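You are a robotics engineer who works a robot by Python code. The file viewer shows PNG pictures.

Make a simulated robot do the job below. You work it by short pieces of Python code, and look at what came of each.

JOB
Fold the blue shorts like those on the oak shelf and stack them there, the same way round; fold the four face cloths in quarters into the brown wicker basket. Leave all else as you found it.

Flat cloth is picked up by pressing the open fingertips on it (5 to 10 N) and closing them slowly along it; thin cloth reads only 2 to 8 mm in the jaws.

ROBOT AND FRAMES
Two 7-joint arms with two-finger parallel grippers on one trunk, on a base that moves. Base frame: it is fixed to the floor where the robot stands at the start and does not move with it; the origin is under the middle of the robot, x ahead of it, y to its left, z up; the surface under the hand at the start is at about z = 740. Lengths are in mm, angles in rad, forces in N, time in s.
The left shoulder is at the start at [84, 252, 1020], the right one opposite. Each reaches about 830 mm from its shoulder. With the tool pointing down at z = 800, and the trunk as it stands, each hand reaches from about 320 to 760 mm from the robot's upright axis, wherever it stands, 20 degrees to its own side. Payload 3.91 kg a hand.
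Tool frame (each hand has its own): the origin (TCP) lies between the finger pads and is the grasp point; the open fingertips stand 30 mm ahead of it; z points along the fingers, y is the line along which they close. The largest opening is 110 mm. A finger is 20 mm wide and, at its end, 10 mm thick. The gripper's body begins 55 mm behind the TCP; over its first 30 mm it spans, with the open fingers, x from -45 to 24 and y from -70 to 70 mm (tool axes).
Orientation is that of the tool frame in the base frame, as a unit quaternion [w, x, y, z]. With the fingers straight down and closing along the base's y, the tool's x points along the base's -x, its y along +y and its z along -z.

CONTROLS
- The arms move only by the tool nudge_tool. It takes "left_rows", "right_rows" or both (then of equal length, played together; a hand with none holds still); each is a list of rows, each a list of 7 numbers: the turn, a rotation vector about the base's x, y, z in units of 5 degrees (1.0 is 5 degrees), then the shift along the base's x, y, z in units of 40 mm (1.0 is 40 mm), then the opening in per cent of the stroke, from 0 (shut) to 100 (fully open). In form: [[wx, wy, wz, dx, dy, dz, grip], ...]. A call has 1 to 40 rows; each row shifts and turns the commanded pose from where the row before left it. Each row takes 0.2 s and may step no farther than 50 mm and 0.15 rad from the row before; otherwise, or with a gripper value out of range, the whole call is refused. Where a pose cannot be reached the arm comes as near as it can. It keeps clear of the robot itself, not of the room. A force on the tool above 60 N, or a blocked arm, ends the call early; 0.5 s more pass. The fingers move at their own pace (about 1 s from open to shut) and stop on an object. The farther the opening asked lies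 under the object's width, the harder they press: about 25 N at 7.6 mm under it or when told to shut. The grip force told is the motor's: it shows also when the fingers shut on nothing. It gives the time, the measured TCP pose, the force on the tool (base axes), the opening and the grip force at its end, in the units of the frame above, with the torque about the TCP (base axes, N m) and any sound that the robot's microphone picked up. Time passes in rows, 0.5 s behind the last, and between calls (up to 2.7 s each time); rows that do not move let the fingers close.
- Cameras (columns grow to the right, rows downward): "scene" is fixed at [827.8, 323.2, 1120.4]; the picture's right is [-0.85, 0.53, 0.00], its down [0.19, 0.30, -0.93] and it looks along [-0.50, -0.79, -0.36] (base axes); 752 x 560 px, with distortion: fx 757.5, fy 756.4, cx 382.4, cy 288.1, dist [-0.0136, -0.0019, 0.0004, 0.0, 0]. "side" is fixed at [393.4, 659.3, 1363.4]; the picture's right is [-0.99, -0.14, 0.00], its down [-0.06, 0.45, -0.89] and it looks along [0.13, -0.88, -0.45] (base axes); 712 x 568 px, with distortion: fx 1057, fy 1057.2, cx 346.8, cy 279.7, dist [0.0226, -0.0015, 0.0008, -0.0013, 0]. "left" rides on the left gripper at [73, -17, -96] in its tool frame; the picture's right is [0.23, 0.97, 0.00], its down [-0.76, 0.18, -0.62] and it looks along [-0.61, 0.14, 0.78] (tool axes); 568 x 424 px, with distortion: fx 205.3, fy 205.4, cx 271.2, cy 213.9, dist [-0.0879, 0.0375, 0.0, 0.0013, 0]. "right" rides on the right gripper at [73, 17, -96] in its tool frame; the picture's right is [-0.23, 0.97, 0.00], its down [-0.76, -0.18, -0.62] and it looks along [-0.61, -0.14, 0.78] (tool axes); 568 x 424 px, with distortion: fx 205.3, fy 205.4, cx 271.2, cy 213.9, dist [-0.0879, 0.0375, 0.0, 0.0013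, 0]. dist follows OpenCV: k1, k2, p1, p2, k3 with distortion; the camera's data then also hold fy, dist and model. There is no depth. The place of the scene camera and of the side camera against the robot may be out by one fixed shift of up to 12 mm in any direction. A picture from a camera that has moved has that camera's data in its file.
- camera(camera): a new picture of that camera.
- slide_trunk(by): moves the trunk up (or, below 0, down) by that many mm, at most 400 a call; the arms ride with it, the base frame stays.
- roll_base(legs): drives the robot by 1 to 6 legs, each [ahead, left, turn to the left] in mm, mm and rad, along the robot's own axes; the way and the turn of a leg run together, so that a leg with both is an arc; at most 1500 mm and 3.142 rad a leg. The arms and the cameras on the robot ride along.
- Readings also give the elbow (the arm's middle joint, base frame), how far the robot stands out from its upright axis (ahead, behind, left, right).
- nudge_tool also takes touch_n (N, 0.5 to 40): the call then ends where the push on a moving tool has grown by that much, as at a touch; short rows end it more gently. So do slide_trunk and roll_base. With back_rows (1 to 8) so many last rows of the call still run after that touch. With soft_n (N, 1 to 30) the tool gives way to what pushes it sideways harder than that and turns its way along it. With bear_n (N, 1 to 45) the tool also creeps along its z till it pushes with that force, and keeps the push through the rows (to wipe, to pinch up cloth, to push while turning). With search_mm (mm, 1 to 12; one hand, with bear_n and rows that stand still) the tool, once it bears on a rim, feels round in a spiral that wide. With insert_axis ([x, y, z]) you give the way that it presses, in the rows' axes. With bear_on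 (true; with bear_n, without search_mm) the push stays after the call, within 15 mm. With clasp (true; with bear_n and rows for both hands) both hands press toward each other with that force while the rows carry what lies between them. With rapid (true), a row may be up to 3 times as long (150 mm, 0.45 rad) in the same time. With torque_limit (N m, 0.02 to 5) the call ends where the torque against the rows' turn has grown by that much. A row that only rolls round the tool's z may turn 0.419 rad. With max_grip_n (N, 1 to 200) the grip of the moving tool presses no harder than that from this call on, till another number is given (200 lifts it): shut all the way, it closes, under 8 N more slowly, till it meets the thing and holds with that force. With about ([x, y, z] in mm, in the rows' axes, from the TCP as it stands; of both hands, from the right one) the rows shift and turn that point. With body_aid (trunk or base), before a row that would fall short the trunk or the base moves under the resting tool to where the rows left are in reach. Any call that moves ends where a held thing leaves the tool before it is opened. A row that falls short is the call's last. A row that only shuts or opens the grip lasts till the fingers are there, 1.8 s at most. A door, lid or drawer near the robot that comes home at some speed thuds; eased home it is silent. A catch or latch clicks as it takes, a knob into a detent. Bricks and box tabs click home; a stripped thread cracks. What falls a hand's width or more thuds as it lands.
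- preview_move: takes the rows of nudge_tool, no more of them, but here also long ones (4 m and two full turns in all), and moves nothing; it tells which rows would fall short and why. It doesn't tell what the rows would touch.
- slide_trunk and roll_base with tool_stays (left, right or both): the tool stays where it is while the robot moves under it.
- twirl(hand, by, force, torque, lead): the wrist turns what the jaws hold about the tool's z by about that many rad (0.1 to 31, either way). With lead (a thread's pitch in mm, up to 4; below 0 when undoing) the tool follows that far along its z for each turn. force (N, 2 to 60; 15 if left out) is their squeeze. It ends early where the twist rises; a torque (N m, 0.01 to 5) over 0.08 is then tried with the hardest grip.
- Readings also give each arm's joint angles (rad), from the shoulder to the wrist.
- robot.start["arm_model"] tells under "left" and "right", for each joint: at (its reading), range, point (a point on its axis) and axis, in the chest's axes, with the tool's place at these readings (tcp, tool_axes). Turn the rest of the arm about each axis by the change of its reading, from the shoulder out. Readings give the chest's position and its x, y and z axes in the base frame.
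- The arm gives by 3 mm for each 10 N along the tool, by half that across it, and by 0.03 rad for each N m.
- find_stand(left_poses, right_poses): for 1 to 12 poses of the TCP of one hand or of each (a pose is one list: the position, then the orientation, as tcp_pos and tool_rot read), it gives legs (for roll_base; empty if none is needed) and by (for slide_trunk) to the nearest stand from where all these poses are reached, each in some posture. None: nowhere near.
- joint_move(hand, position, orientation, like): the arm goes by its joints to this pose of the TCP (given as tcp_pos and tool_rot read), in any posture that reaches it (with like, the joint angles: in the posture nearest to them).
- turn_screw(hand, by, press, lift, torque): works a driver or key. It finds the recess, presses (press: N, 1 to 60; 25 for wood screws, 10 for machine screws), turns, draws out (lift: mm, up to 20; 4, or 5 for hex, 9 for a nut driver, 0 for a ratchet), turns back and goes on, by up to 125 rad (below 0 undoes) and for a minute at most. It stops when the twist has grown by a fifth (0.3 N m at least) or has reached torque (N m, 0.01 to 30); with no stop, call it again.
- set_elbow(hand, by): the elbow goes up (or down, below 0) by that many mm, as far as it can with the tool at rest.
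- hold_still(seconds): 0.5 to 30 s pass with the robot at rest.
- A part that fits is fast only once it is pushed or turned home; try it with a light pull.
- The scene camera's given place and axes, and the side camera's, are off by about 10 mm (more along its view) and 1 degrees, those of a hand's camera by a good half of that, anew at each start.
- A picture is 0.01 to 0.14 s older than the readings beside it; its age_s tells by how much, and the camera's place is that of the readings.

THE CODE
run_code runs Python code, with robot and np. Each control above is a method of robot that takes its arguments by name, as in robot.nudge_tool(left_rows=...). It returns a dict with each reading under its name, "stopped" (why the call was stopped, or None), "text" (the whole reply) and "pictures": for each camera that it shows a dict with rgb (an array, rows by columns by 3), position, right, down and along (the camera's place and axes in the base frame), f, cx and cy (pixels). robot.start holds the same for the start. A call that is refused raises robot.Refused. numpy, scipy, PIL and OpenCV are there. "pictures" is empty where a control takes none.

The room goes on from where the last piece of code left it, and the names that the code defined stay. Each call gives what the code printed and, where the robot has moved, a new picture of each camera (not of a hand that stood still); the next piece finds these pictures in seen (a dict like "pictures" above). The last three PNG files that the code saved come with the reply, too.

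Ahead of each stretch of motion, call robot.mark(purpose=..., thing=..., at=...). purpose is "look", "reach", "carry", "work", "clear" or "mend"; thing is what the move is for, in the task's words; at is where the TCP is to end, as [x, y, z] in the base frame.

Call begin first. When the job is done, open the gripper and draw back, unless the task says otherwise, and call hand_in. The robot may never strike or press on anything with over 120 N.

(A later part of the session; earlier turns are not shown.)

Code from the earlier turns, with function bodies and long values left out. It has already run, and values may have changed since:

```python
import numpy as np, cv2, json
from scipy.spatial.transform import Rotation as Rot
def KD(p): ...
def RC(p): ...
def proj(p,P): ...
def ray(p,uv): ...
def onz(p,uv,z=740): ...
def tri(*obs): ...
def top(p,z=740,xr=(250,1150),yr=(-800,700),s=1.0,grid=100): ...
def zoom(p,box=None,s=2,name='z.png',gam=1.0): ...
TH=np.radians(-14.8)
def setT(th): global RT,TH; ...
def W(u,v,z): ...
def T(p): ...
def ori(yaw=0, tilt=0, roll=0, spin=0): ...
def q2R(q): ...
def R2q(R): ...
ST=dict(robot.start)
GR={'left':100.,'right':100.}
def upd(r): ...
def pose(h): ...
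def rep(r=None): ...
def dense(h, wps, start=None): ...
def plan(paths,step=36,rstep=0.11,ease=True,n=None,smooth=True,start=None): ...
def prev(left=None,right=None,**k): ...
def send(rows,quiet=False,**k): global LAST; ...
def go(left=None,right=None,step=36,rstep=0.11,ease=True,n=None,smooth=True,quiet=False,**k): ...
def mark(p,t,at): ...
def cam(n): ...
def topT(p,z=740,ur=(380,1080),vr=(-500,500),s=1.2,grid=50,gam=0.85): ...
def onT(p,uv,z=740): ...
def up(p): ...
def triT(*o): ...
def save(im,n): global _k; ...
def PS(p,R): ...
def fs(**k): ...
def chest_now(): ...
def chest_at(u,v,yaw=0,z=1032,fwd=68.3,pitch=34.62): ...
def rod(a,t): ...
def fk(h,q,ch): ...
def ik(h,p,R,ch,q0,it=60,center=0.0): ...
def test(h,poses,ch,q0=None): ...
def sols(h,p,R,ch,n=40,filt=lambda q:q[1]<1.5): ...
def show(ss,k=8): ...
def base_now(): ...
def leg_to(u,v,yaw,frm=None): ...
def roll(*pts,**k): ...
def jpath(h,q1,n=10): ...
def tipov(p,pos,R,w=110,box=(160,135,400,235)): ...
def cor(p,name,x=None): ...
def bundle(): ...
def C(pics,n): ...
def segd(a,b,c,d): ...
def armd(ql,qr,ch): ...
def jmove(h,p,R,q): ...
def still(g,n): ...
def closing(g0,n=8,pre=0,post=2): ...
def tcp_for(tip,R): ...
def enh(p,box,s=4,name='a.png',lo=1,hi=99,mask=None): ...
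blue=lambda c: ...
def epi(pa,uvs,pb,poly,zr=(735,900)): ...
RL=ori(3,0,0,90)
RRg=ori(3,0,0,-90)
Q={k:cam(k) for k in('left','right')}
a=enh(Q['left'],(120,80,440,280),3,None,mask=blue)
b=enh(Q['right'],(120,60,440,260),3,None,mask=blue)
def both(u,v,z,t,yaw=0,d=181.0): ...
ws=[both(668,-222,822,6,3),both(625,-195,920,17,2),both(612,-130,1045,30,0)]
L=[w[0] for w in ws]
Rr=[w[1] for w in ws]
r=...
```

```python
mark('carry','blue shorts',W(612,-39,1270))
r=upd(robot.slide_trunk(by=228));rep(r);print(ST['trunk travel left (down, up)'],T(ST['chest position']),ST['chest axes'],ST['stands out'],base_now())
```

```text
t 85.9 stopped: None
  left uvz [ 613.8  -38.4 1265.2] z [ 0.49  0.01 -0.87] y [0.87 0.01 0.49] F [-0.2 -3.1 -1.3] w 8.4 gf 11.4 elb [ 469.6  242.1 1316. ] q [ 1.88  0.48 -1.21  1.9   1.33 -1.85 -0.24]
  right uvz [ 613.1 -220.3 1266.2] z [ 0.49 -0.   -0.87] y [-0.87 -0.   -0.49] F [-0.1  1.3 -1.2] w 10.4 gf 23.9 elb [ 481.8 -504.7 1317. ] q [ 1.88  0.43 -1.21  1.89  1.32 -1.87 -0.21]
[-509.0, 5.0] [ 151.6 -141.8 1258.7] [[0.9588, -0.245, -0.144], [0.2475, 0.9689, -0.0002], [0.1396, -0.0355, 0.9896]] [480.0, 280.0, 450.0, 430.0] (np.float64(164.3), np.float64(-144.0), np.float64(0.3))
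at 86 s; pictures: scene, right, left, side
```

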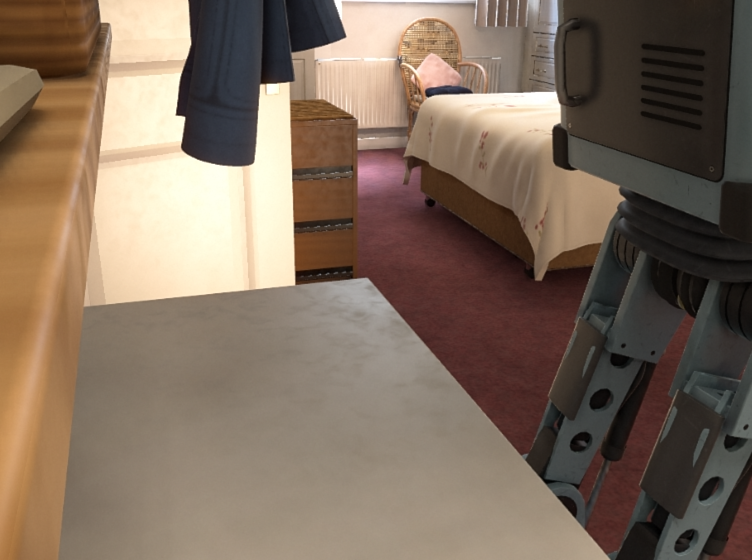

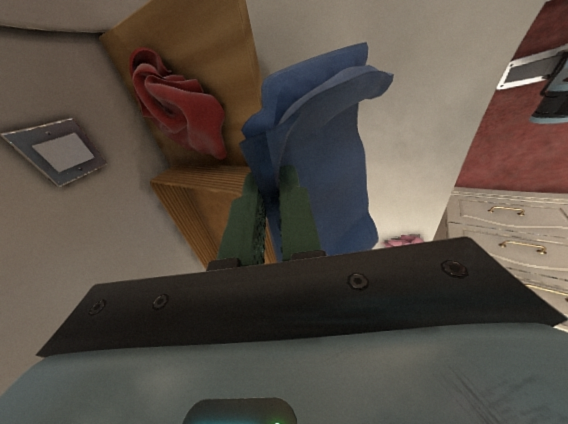

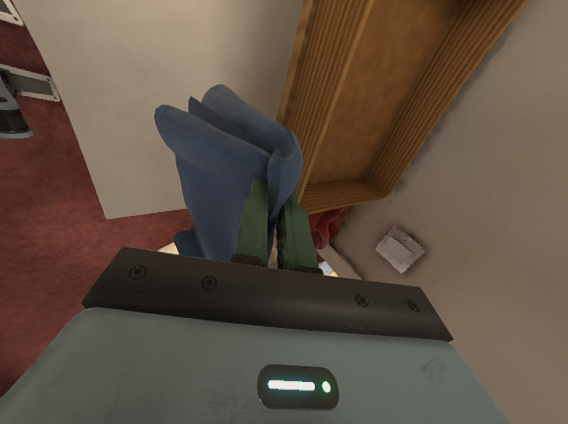

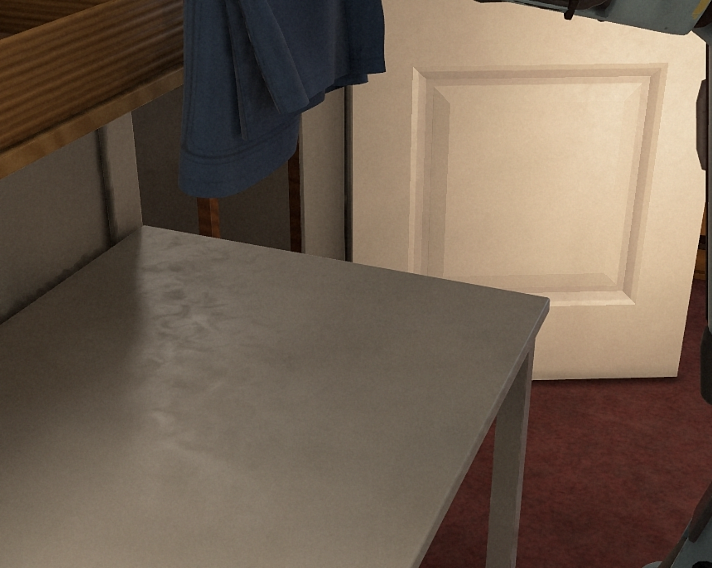

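```python
P14=dict(seen)
zoom(P14['right'],(420,0,568,300),3,'a.png',0.7)
pr=C(P14,'right');pl=C(P14,'left')
print('left foot',onT(pr,[(512,60),(499,86),(565,52)],15),'right foot',onT(pl,[(47,72),(58,102),(22,5),(0,25)],15))
print('dresser foot',onT(pr,[(455,187),(560,192)],0))
print('waist bottom',triT((C(P14,'scene'),(220,165)),(C(P14,'side'),(200,196))))
print('hem inner',triT((C(P14,'scene'),(343,38)),(pl,(162,108))), triT((C(P14,'scene'),(294,80)),(C(P14,'side'),(243,138))))
print('shelf back right',onT(pr,[(101,36),(135,110)],1085),'front right',onT(pr,[(247,5),(258,70)],1085))
print('switch',triT((pr,(62,152)),(pl,(399,248))))
for st in((265,270,6),(255,280,10),(275,250,8)):
    ch=chest_at(*st,z=1258.7,fwd=-12.7,pitch=8.3);print(st)
    ws=[both(713,300,1330,45,0,179),both(850,394,1385,62,0,179),both(985,394,1375,70,0,179),both(900,394,1270,70,0,179),both(785,394,1150,70,0,179)]
    test('left',[w[0][:2] for w in ws],ch);test('right',[w[1][:2] for w in ws],ch)
```

```text
left foot [[272.4 -78.8  15. ]
 [271.6   2.6  15. ]
 [164.8 -61.3  15. ]] right foot [[ 272.2 -204.    15. ]
 [ 264.8 -312.2   15. ]
 [ 294.9  -25.1   15. ]
 [ 220.3  -98.9   15. ]]
dresser foot [[274.2 508.8   0. ]
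 [-80.3 502.4   0. ]]
waist bottom (array([ 660.8,  -15.3, 1001.8]), [0.8, 0.8])
hem inner (array([ 571. ,  -25.3, 1087.5]), [2.6, 2.6]) (array([ 609.3,   -5.8, 1062.8]), [2.2, 2.2])
shelf back right [[1034.4 -388.2 1085. ]
 [1062.8 -271.6 1085. ]] front right [[ 719.8 -340.3 1085. ]
 [ 723.6 -281.1 1085. ]]
switch (array([1047.4, -247.3, 1246.3]), [1.0, 1.0])
(265, 270, 6)
left [ 713.   389.5 1330. ] err 0.0 0.0 q [ 1.97  0.45 -1.19  1.93  1.18 -1.77 -0.31] elbow [ 531.  670. 1345.] wrist [ 579.  389. 1464.]
left [ 850.   483.5 1385. ] err 0.0 0.0 q [ 1.93  0.55 -1.2   1.6   0.91 -1.38 -0.68] elbow [ 518.  701. 1330.] wrist [ 682.  483. 1474.]
left [ 985.   483.5 1375. ] err 0.0 0.0 q [ 1.89  0.29 -1.24  0.99  0.78 -0.96 -0.87] elbow [ 558.  622. 1320.] wrist [ 806.  483. 1440.]
left [ 900.   483.5 1270. ] err 0.0 0.0 q [ 1.69  0.57 -1.29  1.63  0.54 -1.11 -0.51] elbow [ 524.  707. 1256.] wrist [ 721.  483. 1335.]
left [ 785.   483.5 1150. ] err 0.0 0.0 q [ 1.44  0.78 -1.38  2.12  0.23 -1.27 -0.22] elbow [ 471.  760. 1191.] wrist [ 606.  483. 1215.]
right [ 713.   210.5 1330. ] err 0.1 0.0 q [ 2.    0.48 -1.2   2.    1.19 -1.92 -0.12] elbow [ 603.  -76. 1353.] wrist [ 579.  210. 1464.]
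right [ 850.   304.5 1385. ] err 0.0 0.0 q [ 2.05  0.18 -1.35  1.42  0.8  -1.59 -0.34] elbow [ 612.   22. 1371.] wrist [ 682.  304. 1474.]
right [ 985.   304.5 1375. ] err 0.0 0.0 q [ 1.98  0.   -1.42  0.82  0.66 -1.14 -0.53] elbow [ 614.   82. 1348.] wrist [ 806.  304. 1440.]
right [ 900.   304.5 1270. ] err 0.0 0.0 q [ 1.85  0.22 -1.51  1.47  0.49 -1.41 -0.17] elbow [ 629.   12. 1301.] wrist [ 721.  304. 1335.]
right [ 785.   304.5 1150. ] err 0.0 0.0 q [ 1.68  0.26 -1.66  1.9   0.3  -1.71  0.14] elbow [ 631.   -2. 1241.] wrist [ 606.  304. 1215.]
(255, 280, 10)
left [ 713.   389.5 1330. ] err 0.0 0.0 q [ 1.97  0.34 -1.21  1.83  1.15 -1.72 -0.36] elbow [ 509.  666. 1347.] wrist [ 579.  389. 1464.]
left [ 850.   483.5 1385. ] err 0.0 0.0 q [ 1.93  0.42 -1.22  1.47  0.9  -1.32 -0.71] elbow [ 500.  690. 1334.] wrist [ 682.  483. 1474.]
left [ 985.   483.5 1375. ] err 0.0 0.0 q [ 1.91  0.1  -1.24  0.75  0.83 -0.87 -0.97] elbow [ 538.  590. 1330.] wrist [ 806.  483. 1440.]
left [ 900.   483.5 1270. ] err 0.0 0.0 q [ 1.71  0.43 -1.32  1.49  0.55 -1.05 -0.53] elbow [ 509.  694. 1260.] wrist [ 721.  483. 1335.]
left [ 785.   483.5 1150. ] err 0.0 0.0 q [ 1.46  0.65 -1.4   2.02  0.24 -1.23 -0.24] elbow [ 458.  753. 1190.] wrist [ 606.  483. 1215.]
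right [ 713.   210.5 1330. ] err 0.0 0.0 q [ 2.    0.58 -1.19  2.04  1.2  -1.95 -0.12] elbow [ 609.  -74. 1348.] wrist [ 579.  210. 1464.]
right [ 850.   304.5 1385. ] err 0.0 0.0 q [ 2.04  0.29 -1.35  1.48  0.79 -1.63 -0.34] elbow [ 621.   22. 1366.] wrist [ 682.  304. 1474.]
right [ 985.   304.5 1375. ] err 0.0 0.0 q [ 1.97  0.14 -1.41  0.93  0.64 -1.19 -0.51] elbow [ 625.   73. 1345.] wrist [ 806.  304. 1440.]
right [ 900.   304.5 1270. ] err 0.0 0.0 q [ 1.83  0.33 -1.5   1.53  0.48 -1.44 -0.17] elbow [ 637.   10. 1296.] wrist [ 721.  304. 1335.]
right [ 785.   304.5 1150. ] err 0.0 0.0 q [ 1.66  0.37 -1.64  1.96  0.28 -1.74  0.12] elbow [ 637.   -2. 1236.] wrist [ 606.  304. 1215.]
(275, 250, 8)
left [ 713.   389.5 1330. ] err 0.0 0.0 q [ 1.96  0.47 -1.17  1.96  1.19 -1.76 -0.33] elbow [ 523.  668. 1342.] wrist [ 579.  389. 1464.]
left [ 850.   483.5 1385. ] err 0.0 0.0 q [ 1.92  0.56 -1.18  1.61  0.92 -1.36 -0.71] elbow [ 511.  693. 1326.] wrist [ 682.  483. 1474.]
left [ 985.   483.5 1375. ] err 0.0 0.0 q [ 1.87  0.3  -1.22  1.01  0.8  -0.96 -0.9 ] elbow [ 555.  614. 1318.] wrist [ 806.  483. 1440.]
left [ 900.   483.5 1270. ] err 0.0 0.0 q [ 1.67  0.58 -1.27  1.64  0.56 -1.09 -0.54] elbow [ 516.  698. 1251.] wrist [ 721.  483. 1335.]
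left [ 785.   483.5 1150. ] err 0.0 0.0 q [ 1.41  0.8  -1.35  2.13  0.24 -1.23 -0.26] elbow [ 456.  752. 1186.] wrist [ 606.  483. 1215.]
right [ 713.   210.5 1330. ] err 0.0 0.0 q [ 2.02  0.45 -1.21  2.01  1.21 -1.97 -0.05] elbow [ 626.  -76. 1358.] wrist [ 579.  210. 1464.]
right [ 850.   304.5 1385. ] err 0.0 0.0 q [ 2.07  0.17 -1.37  1.43  0.81 -1.63 -0.3 ] elbow [ 629.   17. 1376.] wrist [ 682.  304. 1474.]
right [ 985.   304.5 1375. ] err 0.0 0.0 q [ 1.99  0.03 -1.44  0.88  0.65 -1.19 -0.48] elbow [ 630.   67. 1351.] wrist [ 806.  304. 1440.]
right [ 900.   304.5 1270. ] err 0.0 0.0 q [ 1.86  0.21 -1.53  1.49  0.5  -1.46 -0.13] elbow [ 647.    6. 1306.] wrist [ 721.  304. 1335.]
right [ 785.   304.5 1150. ] err 0.0 0.0 q [ 1.7   0.23 -1.68  1.9   0.33 -1.76  0.18] elbow [6.510e+02 1.000e+00 1.247e+03] wrist [ 606.  304. 1215.]
at 86 s; pictures: a_35.png
```

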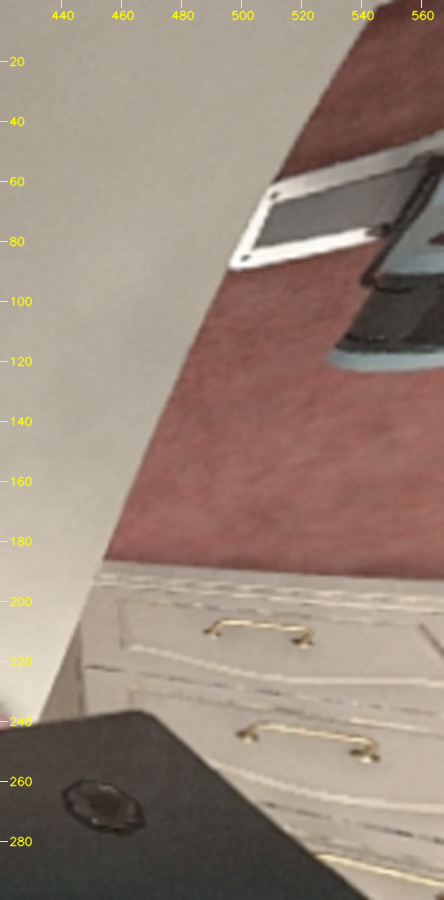

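```python
ws=[both(625,-105,1335,48,-2,179),both(650,-70,1400,66,-5,179)]
L=[w[0] for w in ws];Rr=[w[1] for w in ws]
r=prev(L,Rr)
if 'fall short' not in r['text']:
    mark('carry','blue shorts',L[-1][0]);r=go(L,Rr,step=25)
    if not r['stopped']:
        mark('carry','blue shorts',W(720,450,1400));roll((175,170,5),(255,235,8))
```

```text
7 rows: every row is in reach
t 90.5 stopped: None
  left uvz [ 655.3   18.3 1403.1] z [ 0.91 -0.08 -0.41] y [ 0.4  -0.04  0.91] F [ 0.2 -2.5 -3.1] w 8.4 gf 11.6 elb [ 414.6  310.1 1360.1] q [ 2.08  0.72 -1.26  2.02  0.98 -1.51 -0.42]
  right uvz [ 640.5 -160.  1402.7] z [ 0.91 -0.08 -0.4 ] y [-0.4   0.04 -0.91] F [-0.2  0.1 -1.1] w 10.2 gf 23.5 elb [ 460.5 -447.4 1417. ] q [ 2.22  0.26 -1.41  1.8   0.94 -1.77 -0.08]
t 98.3 stopped: stopped in leg 2: the robot was blocked (the scanner: something stands in the base's way); the commanded pose is now the measured one
  left uvz [ 696.9  428.4 1403. ] z [ 0.91  0.03 -0.4 ] y [0.4  0.01 0.91] F [ 0.6 -2.4 -2.7] w 8.4 gf 11.1 elb [ 424.6  690.3 1360. ] q [ 2.08  0.72 -1.26  2.02  0.98 -1.51 -0.42]
  right uvz [ 702.2  249.1 1402.6] z [ 0.91  0.03 -0.4 ] y [-0.4  -0.01 -0.91] F [-0.2  0.9 -1. ] w 10.3 gf 23.1 elb [ 556.1  -56.8 1417.1] q [ 2.22  0.26 -1.41  1.8   0.94 -1.77 -0.08]
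base (np.float64(226.0), np.float64(211.4), np.float64(7.2)) [530.0, 280.0, 520.0, 360.0] chest [ 213.7  211.1 1258.6]
at 98 s; pictures: scene, right, left, side
```

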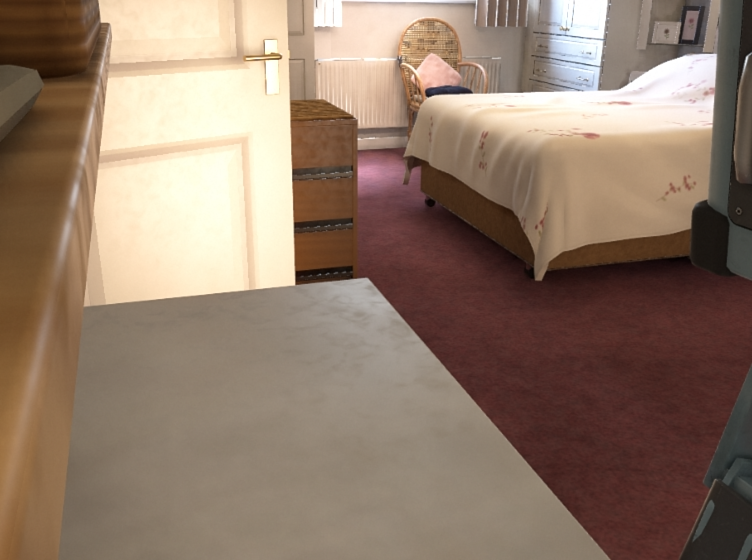

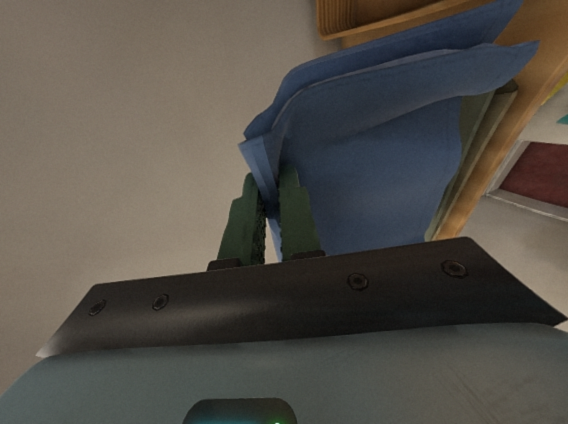

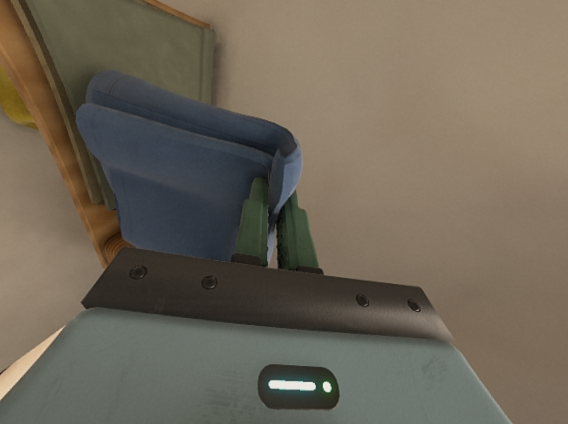

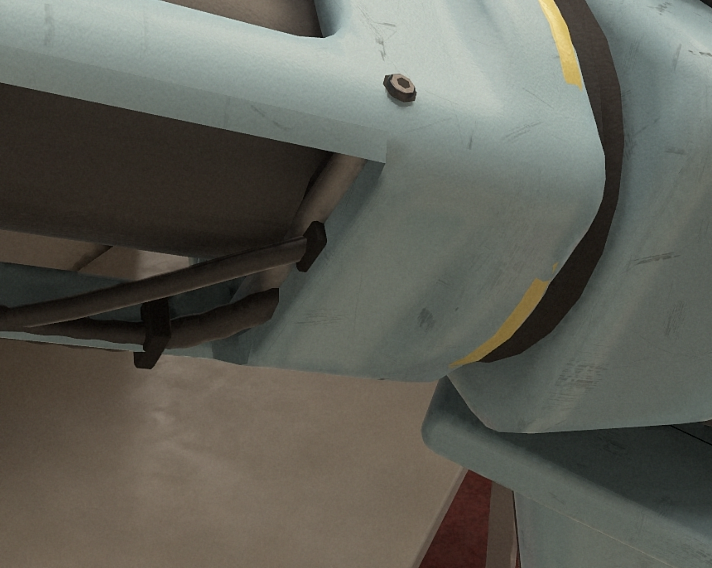

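```python
P15=dict(seen);pl=C(P15,'left');pr=C(P15,'right')
def atz(p,uv,z): return onT(p,[uv],z)[0]
for z in(1160,1180): print('waist bottom',z,atz(pl,(100,72),z))
for z in(1225,1245): print('hem inner',z,atz(pl,(78,108),z),'outer up',atz(pr,(537,42),z),'outer low',atz(pr,(522,2),z))
print('stack',onT(pl,[(213,29),(203,28),(93,203)],1108),onT(pr,[(517,88)],1094))
ch=chest_now()
for u,z,t in((960,1345,72),(975,1345,76),(985,1345,80)):
    ws=[both(850,394,1385,70,0,179),both(u,394,z,t,0,179)]
    test('left',[w[0][:2] for w in ws],ch);test('right',[w[1][:2] for w in ws],ch)
a=enh(P15['left'],(40,0,340,280),3,None,mask=blue);b=enh(P15['right'],(220,0,568,280),3,None,mask=blue);save(np.hstack([a,b]),'b.png')
```

```text
waist bottom 1160 [ 765.4  459.7 1160. ]
waist bottom 1180 [ 752.7  462.9 1180. ]
hem inner 1225 [ 701.3  445.1 1225. ] outer up [ 698.2  213.1 1225. ] outer low [ 713.7  194.5 1225. ]
hem inner 1245 [ 690.9  450.8 1245. ] outer up [ 689.8  210.  1245. ] outer low [ 703.7  193.3 1245. ]
stack [[1025.9  538.3 1108. ]
 [ 996.4  533.8 1108. ]
 [ 742.3  275.4 1108. ]] [[ 747.8  268.3 1094. ]]
left [ 850.   483.5 1385. ] err 0.0 0.0 q [ 1.94  0.63 -1.32  1.51  0.86 -1.09 -0.71] elbow [ 457.  668. 1328.] wrist [ 671.  483. 1450.]
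left [ 960.   483.5 1345. ] err 0.0 0.0 q [ 1.87  0.37 -1.35  0.96  0.86 -0.78 -0.89] elbow [ 506.  593. 1312.] wrist [ 779.  483. 1404.]
right [ 850.   304.5 1385. ] err 0.0 0.0 q [ 2.11  0.03 -1.54  1.18  0.74 -1.4  -0.27] elbow [ 567.   22. 1383.] wrist [ 671.  304. 1450.]
right [ 960.   304.5 1345. ] err 0.0 0.0 q [ 1.98 -0.21 -1.57  0.49  0.71 -0.98 -0.49] elbow [ 558.  100. 1338.] wrist [ 779.  304. 1404.]
left [ 850.   483.5 1385. ] err 0.0 0.0 q [ 1.94  0.63 -1.32  1.51  0.86 -1.09 -0.71] elbow [ 457.  668. 1328.] wrist [ 671.  483. 1450.]
left [ 975.   483.5 1345. ] err 0.0 0.0 q [ 1.85  0.33 -1.35  0.89  0.79 -0.69 -0.87] elbow [ 511.  583. 1306.] wrist [ 790.  483. 1391.]
right [ 850.   304.5 1385. ] err 0.0 0.0 q [ 2.11  0.03 -1.54  1.18  0.74 -1.4  -0.27] elbow [ 567.   22. 1383.] wrist [ 671.  304. 1450.]
right [ 975.   304.5 1345. ] err 0.1 0.0 q [ 1.95 -0.3  -1.58  0.3   0.67 -0.85 -0.51] elbow [ 547.  126. 1328.] wrist [ 791.  304. 1391.]
left [ 850.   483.5 1385. ] err 0.0 0.0 q [ 1.94  0.63 -1.32  1.51  0.86 -1.09 -0.71] elbow [ 457.  668. 1328.] wrist [ 671.  483. 1450.]
left [ 985.   483.5 1345. ] err 0.0 0.0 q [ 1.83  0.31 -1.35  0.85  0.7  -0.6  -0.81] elbow [ 514.  576. 1300.] wrist [ 798.  483. 1378.]
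right [ 850.   304.5 1385. ] err 0.0 0.0 q [ 2.11  0.03 -1.54  1.18  0.74 -1.4  -0.27] elbow [ 567.   22. 1383.] wrist [ 671.  304. 1450.]
right [ 985.   304.5 1345. ] err 2.2 0.003 q [ 1.93 -0.35 -1.6   0.19  0.61 -0.75 -0.47] elbow [ 540.  140. 1319.] wrist [ 796.  303. 1377.]
at 98 s; pictures: b_36.png
```

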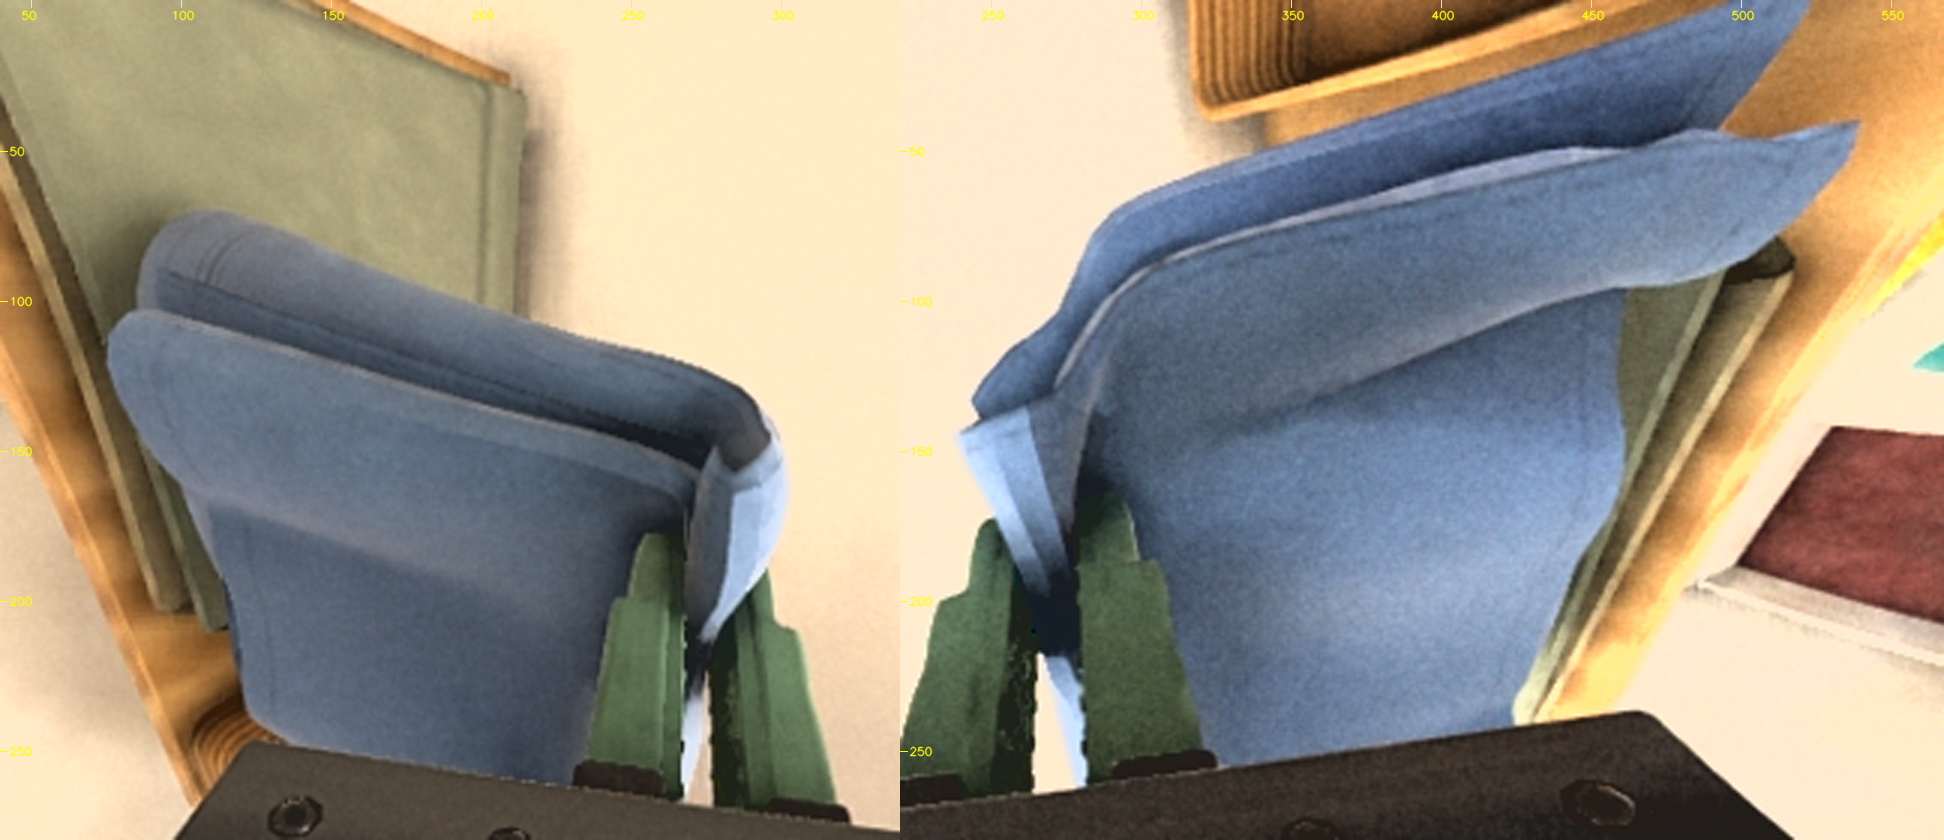

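```python
ws=[both(800,378,1400,69,0,179),both(920,391,1382,74,0,179),both(961,391,1350,78,0,179),both(952,391,1320,80,0,179),both(940,391,1293,80,0,179)]
L=[w[0] for w in ws];Rr=[w[1] for w in ws]
r=prev(L,Rr,step=18)
if 'fall short' not in r['text']:
    mark('carry','blue shorts, onto the stack',L[-1][0]);r=go(L,Rr,step=18)
```

```text
21 rows: every row is in reach
t 103.0 stopped: None
  left uvz [ 939.7  480.8 1293.3] z [ 0.98 -0.   -0.17] y [0.17 0.   0.98] F [ 0.7 -1.7 -2.1] w 8.2 gf 10.8 elb [ 490.7  632.3 1260.9] q [ 1.71  0.49 -1.33  1.25  0.46 -0.73 -0.55]
  right uvz [ 939.5  301.4 1293. ] z [ 0.98 -0.   -0.18] y [-0.18 -0.   -0.98] F [-0.6  0.7 -0.6] w 8.6 gf 18.8 elb [ 582.1   44.3 1315. ] q [ 1.9  -0.04 -1.69  0.94  0.43 -1.1  -0.12]
at 103 s; pictures: scene, right, left, side
```

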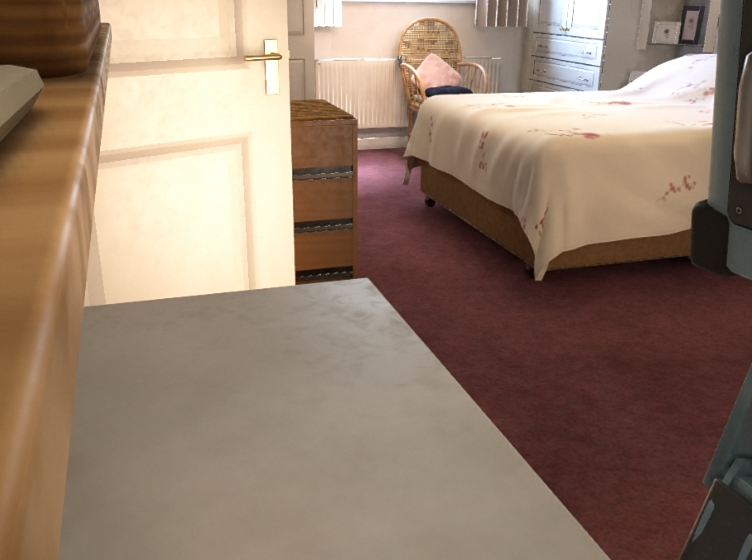

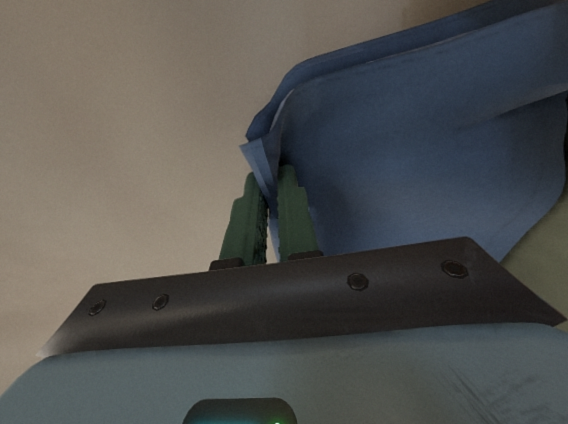

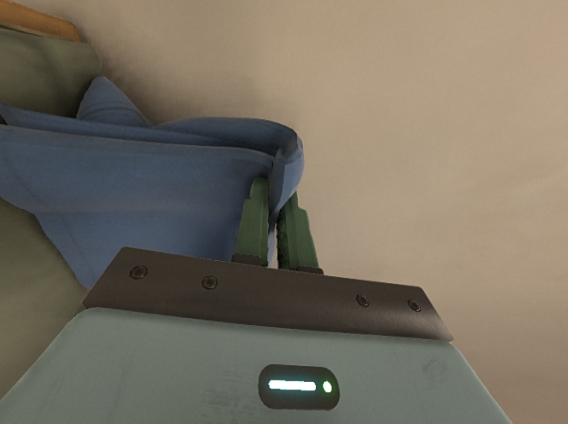

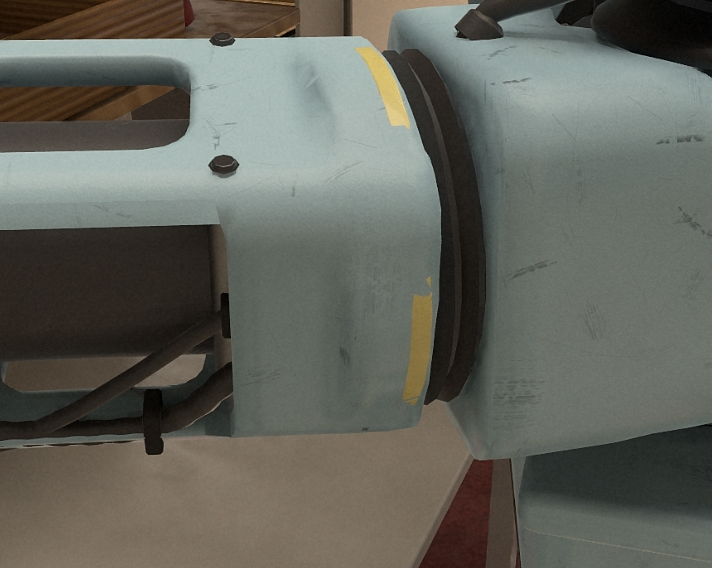

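```python
print('hem',onT(C(seen,'left'),[(37,215),(80,288)],1120),onT(C(seen,'right'),[(566,190),(505,257)],1120),'waist',onT(C(seen,'left'),[(102,76),(76,115)],1115))
ws=[both(903,391,1277,80,0,179),both(848,391,1245,79,0,179),both(795,391,1200,78,0,179),both(762,391,1160,77,0,179),both(754,391,1146,77,0,179)]
L=[w[0] for w in ws];Rr=[w[1] for w in ws]
r=prev(L,Rr,step=16)
if 'fall short' not in r['text']:
    mark('carry','blue shorts, onto the stack',L[-1][0]);r=go(L,Rr,step=16)
```

```text
hem [[ 929.1  429.8 1120. ]
 [ 924.9  333.9 1120. ]] [[ 926.   335.8 1120. ]
 [ 926.3  399.6 1120. ]] waist [[1023.   515.2 1115. ]
 [ 988.6  489.2 1115. ]]
17 rows: every row is in reach
t 107.3 stopped: None
  left uvz [ 753.9  480.6 1145.9] z [ 0.98  0.   -0.22] y [0.22 0.   0.98] F [-0.  -1.5 -0.8] w 8.2 gf 10.7 elb [ 388.9  731.7 1182. ] q [ 1.37  0.9  -1.37  2.1   0.05 -1.07 -0.17]
  right uvz [ 753.8  301.7 1145.5] z [ 0.97  0.   -0.22] y [-0.22  0.01 -0.97] F [-0.5  0.1  0. ] w 8.5 gf 19.2 elb [ 595.9    3.1 1264. ] q [ 1.77  0.09 -1.82  1.74  0.27 -1.69  0.3 ]
at 107 s; pictures: scene, right, left, side
```

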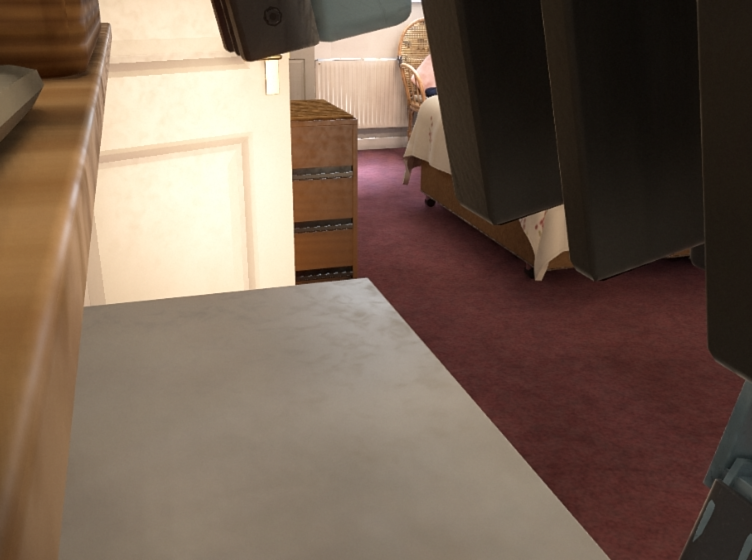

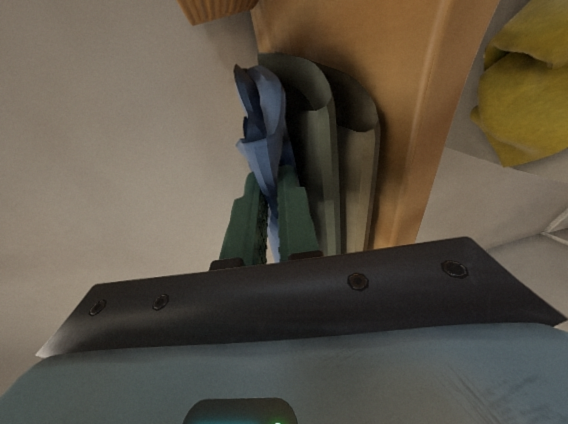

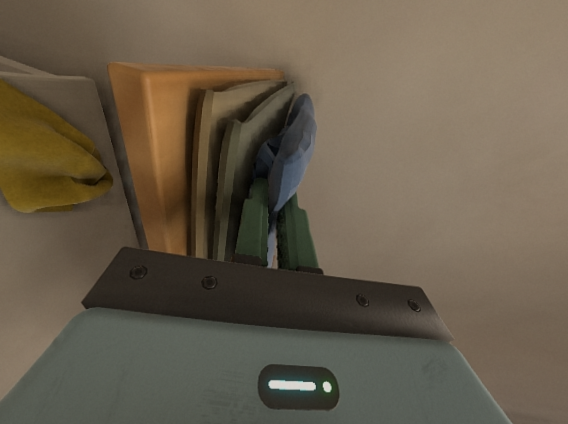

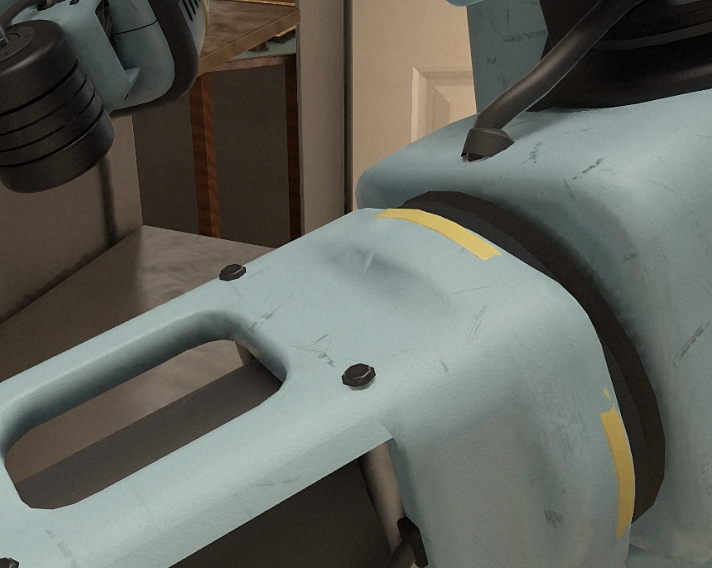

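```python
P16=dict(seen)
a=zoom(P16['left'],(180,60,340,270),5,None,0.55);b=zoom(P16['right'],(220,45,390,255),5,None,0.55)
save(np.hstack([np.rot90(a,1)[:800],np.rot90(b,-1)[:800]]),'b.png')
```

```text
at 107 s; pictures: none, as the robot has not moved
```

```python
import os,glob,time
print(sorted(glob.glob('*.png'),key=os.path.getmtime)[-3:])
time.sleep(1.1)
save(np.hstack([np.rot90(a,1)[:800],np.rot90(b,-1)[:800]]),'b.png')
_save=save
def save(im,n):
    time.sleep(0.3);_save(im,n)
```

```text
['a_35.png', 'b_36.png', 'b_37.png']
at 107 s; pictures: none, as the robot has not moved
```

```python
def save(im,n):
    s=min(1,1800/im.shape[1],1400/im.shape[0])
    if s<1: im=cv2.resize(np.ascontiguousarray(im),None,fx=s,fy=s,interpolation=cv2.INTER_AREA)
    _save(im,n)
save(np.hstack([np.rot90(a,1)[:800],np.rot90(b,-1)[:800]]),'b.png')
```

```text
at 107 s; pictures: b_39.png
```

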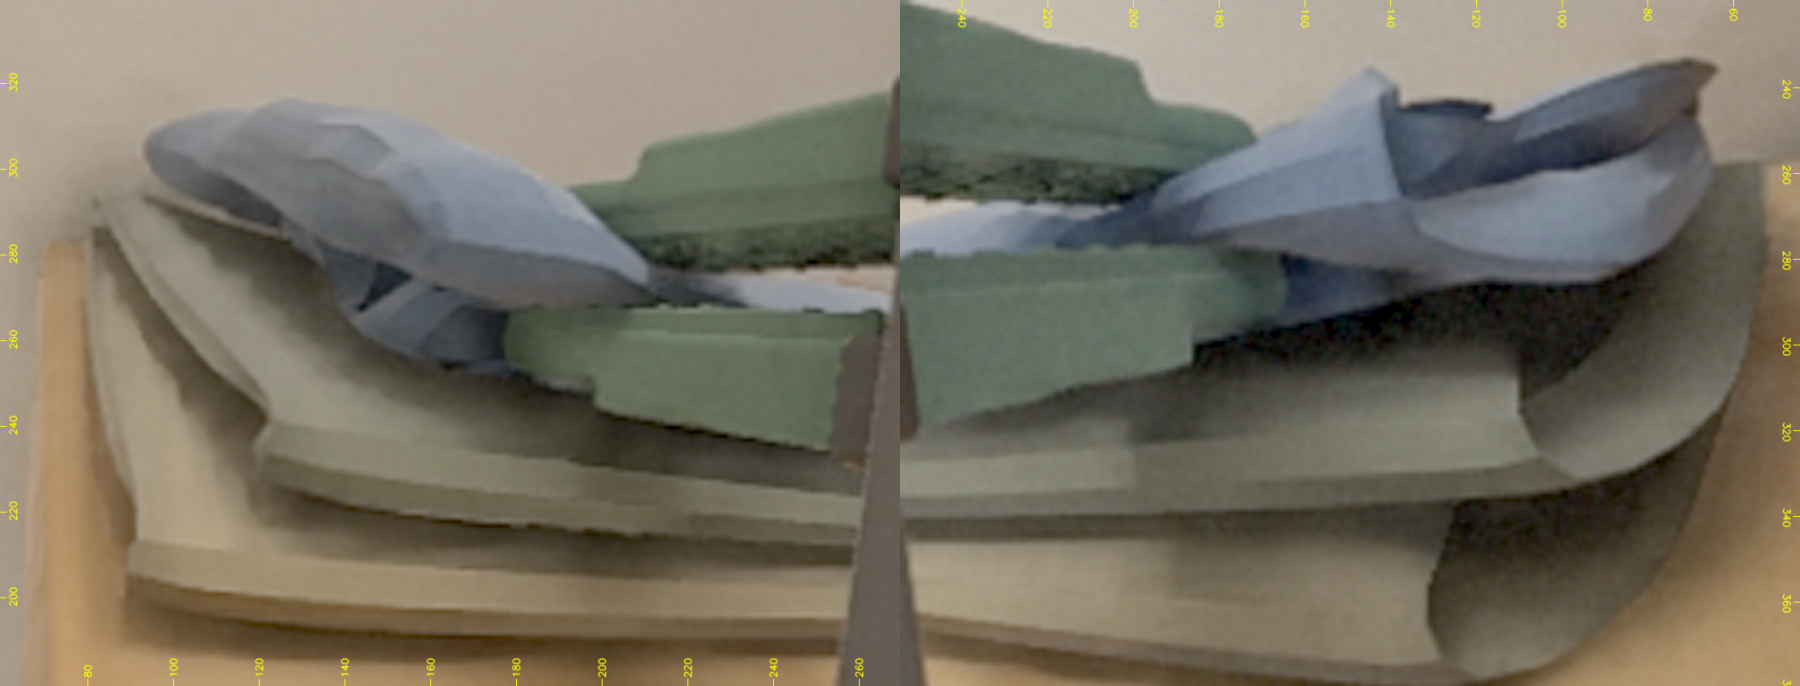

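```python
def wg(w,g): return (w[0],w[1],g)
w0=both(747,391,1139,77,0,179)
mark('carry','blue shorts, onto the stack',w0[0][0]);r=go([w0[0]],[w0[1]],step=6,quiet=True)
print(T(ST['left_contact_force']),T(ST['right_contact_force']))
mark('clear','blue shorts',W(690,480,1156))
w1=both(747,391,1154,77,0,179);w2=both(690,391,1162,75,0,179)
a_=plan({'left':[wg(w1[0],36)],'right':[wg(w1[1],36)]},n=4,ease=False)
GR.update(left=36,right=36)
b_=plan({'left':[wg(w2[0],36)],'right':[wg(w2[1],36)]},step=14,start={'left':w1[0][:2],'right':w1[1][:2]})
r=send({k:a_[k]+b_[k] for k in a_})
```

```text
[ 0.9 -0.8  2.4] [-0.1 -0.4  0.8]
t 110.5 stopped: None
  left uvz [ 690.2  480.3 1160.2] z [ 0.96  0.   -0.27] y [0.27 0.01 0.96] F [ 0.6 -1.3 -1.4] w 39.5 gf 0.1 elb [ 361.1  751.  1194. ] q [ 1.37  1.01 -1.34  2.33  0.15 -1.21 -0.18]
  right uvz [ 690.8  300.8 1161.2] z [ 0.97 -0.   -0.26] y [-0.26 -0.   -0.97] F [ 0.2 -0.  -0.1] w 39.6 gf 0.1 elb [ 594.7   12.1 1273. ] q [ 1.79  0.06 -1.77  1.91  0.35 -1.89  0.31]
at 111 s; pictures: scene, right, left, side
```

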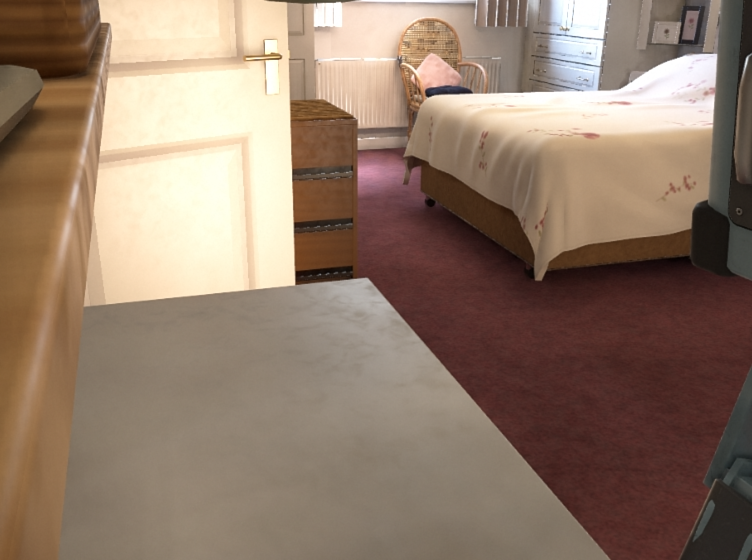

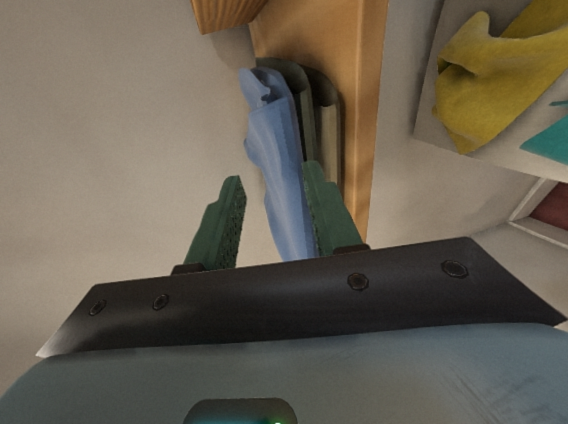

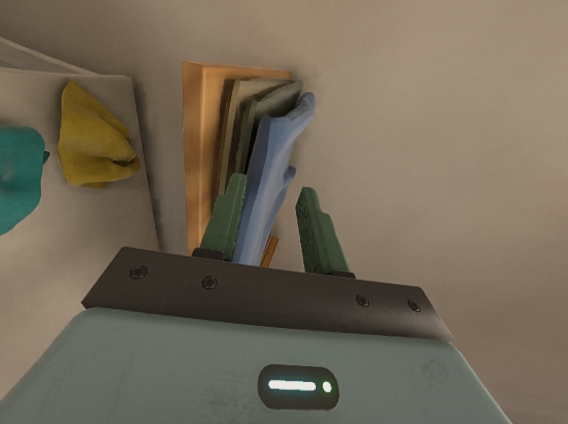

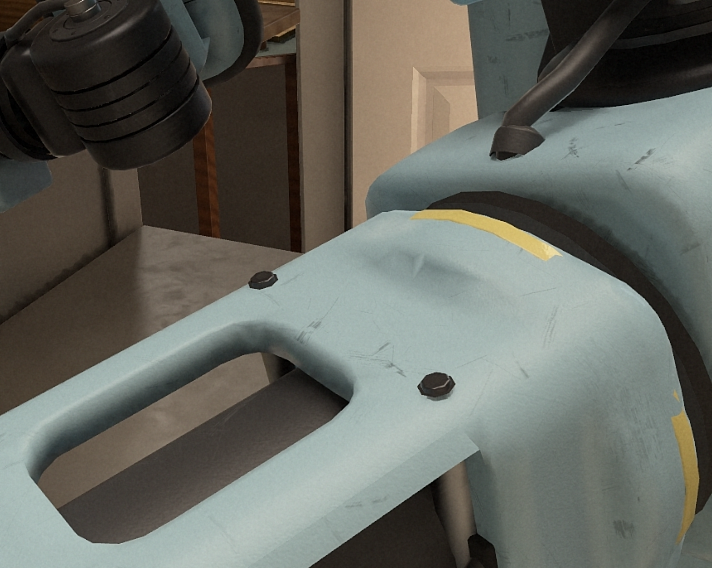

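```python
L=[(W(685,470,1215),ori(-3,66,0,70),60),(W(745,400,1335),ori(-13,36),100)]
Rr=[(W(680,270,1215),ori(3,66,0,-70),60),(W(690,90,1290),ori(13,36),100)]
r=prev(L,Rr,rstep=0.13)
if 'fall short' not in r['text']:
    mark('clear','blue shorts',L[-1][0]);r=go(L,Rr,rstep=0.13)
    P17={k:cam(k) for k in('left','right')}
    save(topT(C(P17,'left'),1128,(690,1070),(150,590),2,50,0.6),'t.png')
    enh(P17['left'],(130,0,500,200),4,'a.png',mask=blue)
```

```text
14 rows: every row is in reach
t 113.8 stopped: None
  left uvz [ 745.5  400.2 1335. ] z [ 0.57 -0.13 -0.81] y [0.23 0.97 0.  ] F [ 0.8 -1.3 -1. ] w 107.4 gf 0.1 elb [ 496.1  619.4 1293.9] q [ 1.78  0.44 -0.92  1.58  1.19 -1.78  0.63]
  right uvz [ 689.6   89.8 1290.1] z [ 0.57  0.14 -0.81] y [-0.22  0.97  0.01] F [0.2 0.1 0.1] w 107.7 gf 0.1 elb [ 536.3 -218.2 1325.2] q [ 1.95  0.78 -1.23  2.06  1.38 -1.69  1.13]
at 114 s; pictures: scene, right, left, side, t_40.png, a_41.png
```

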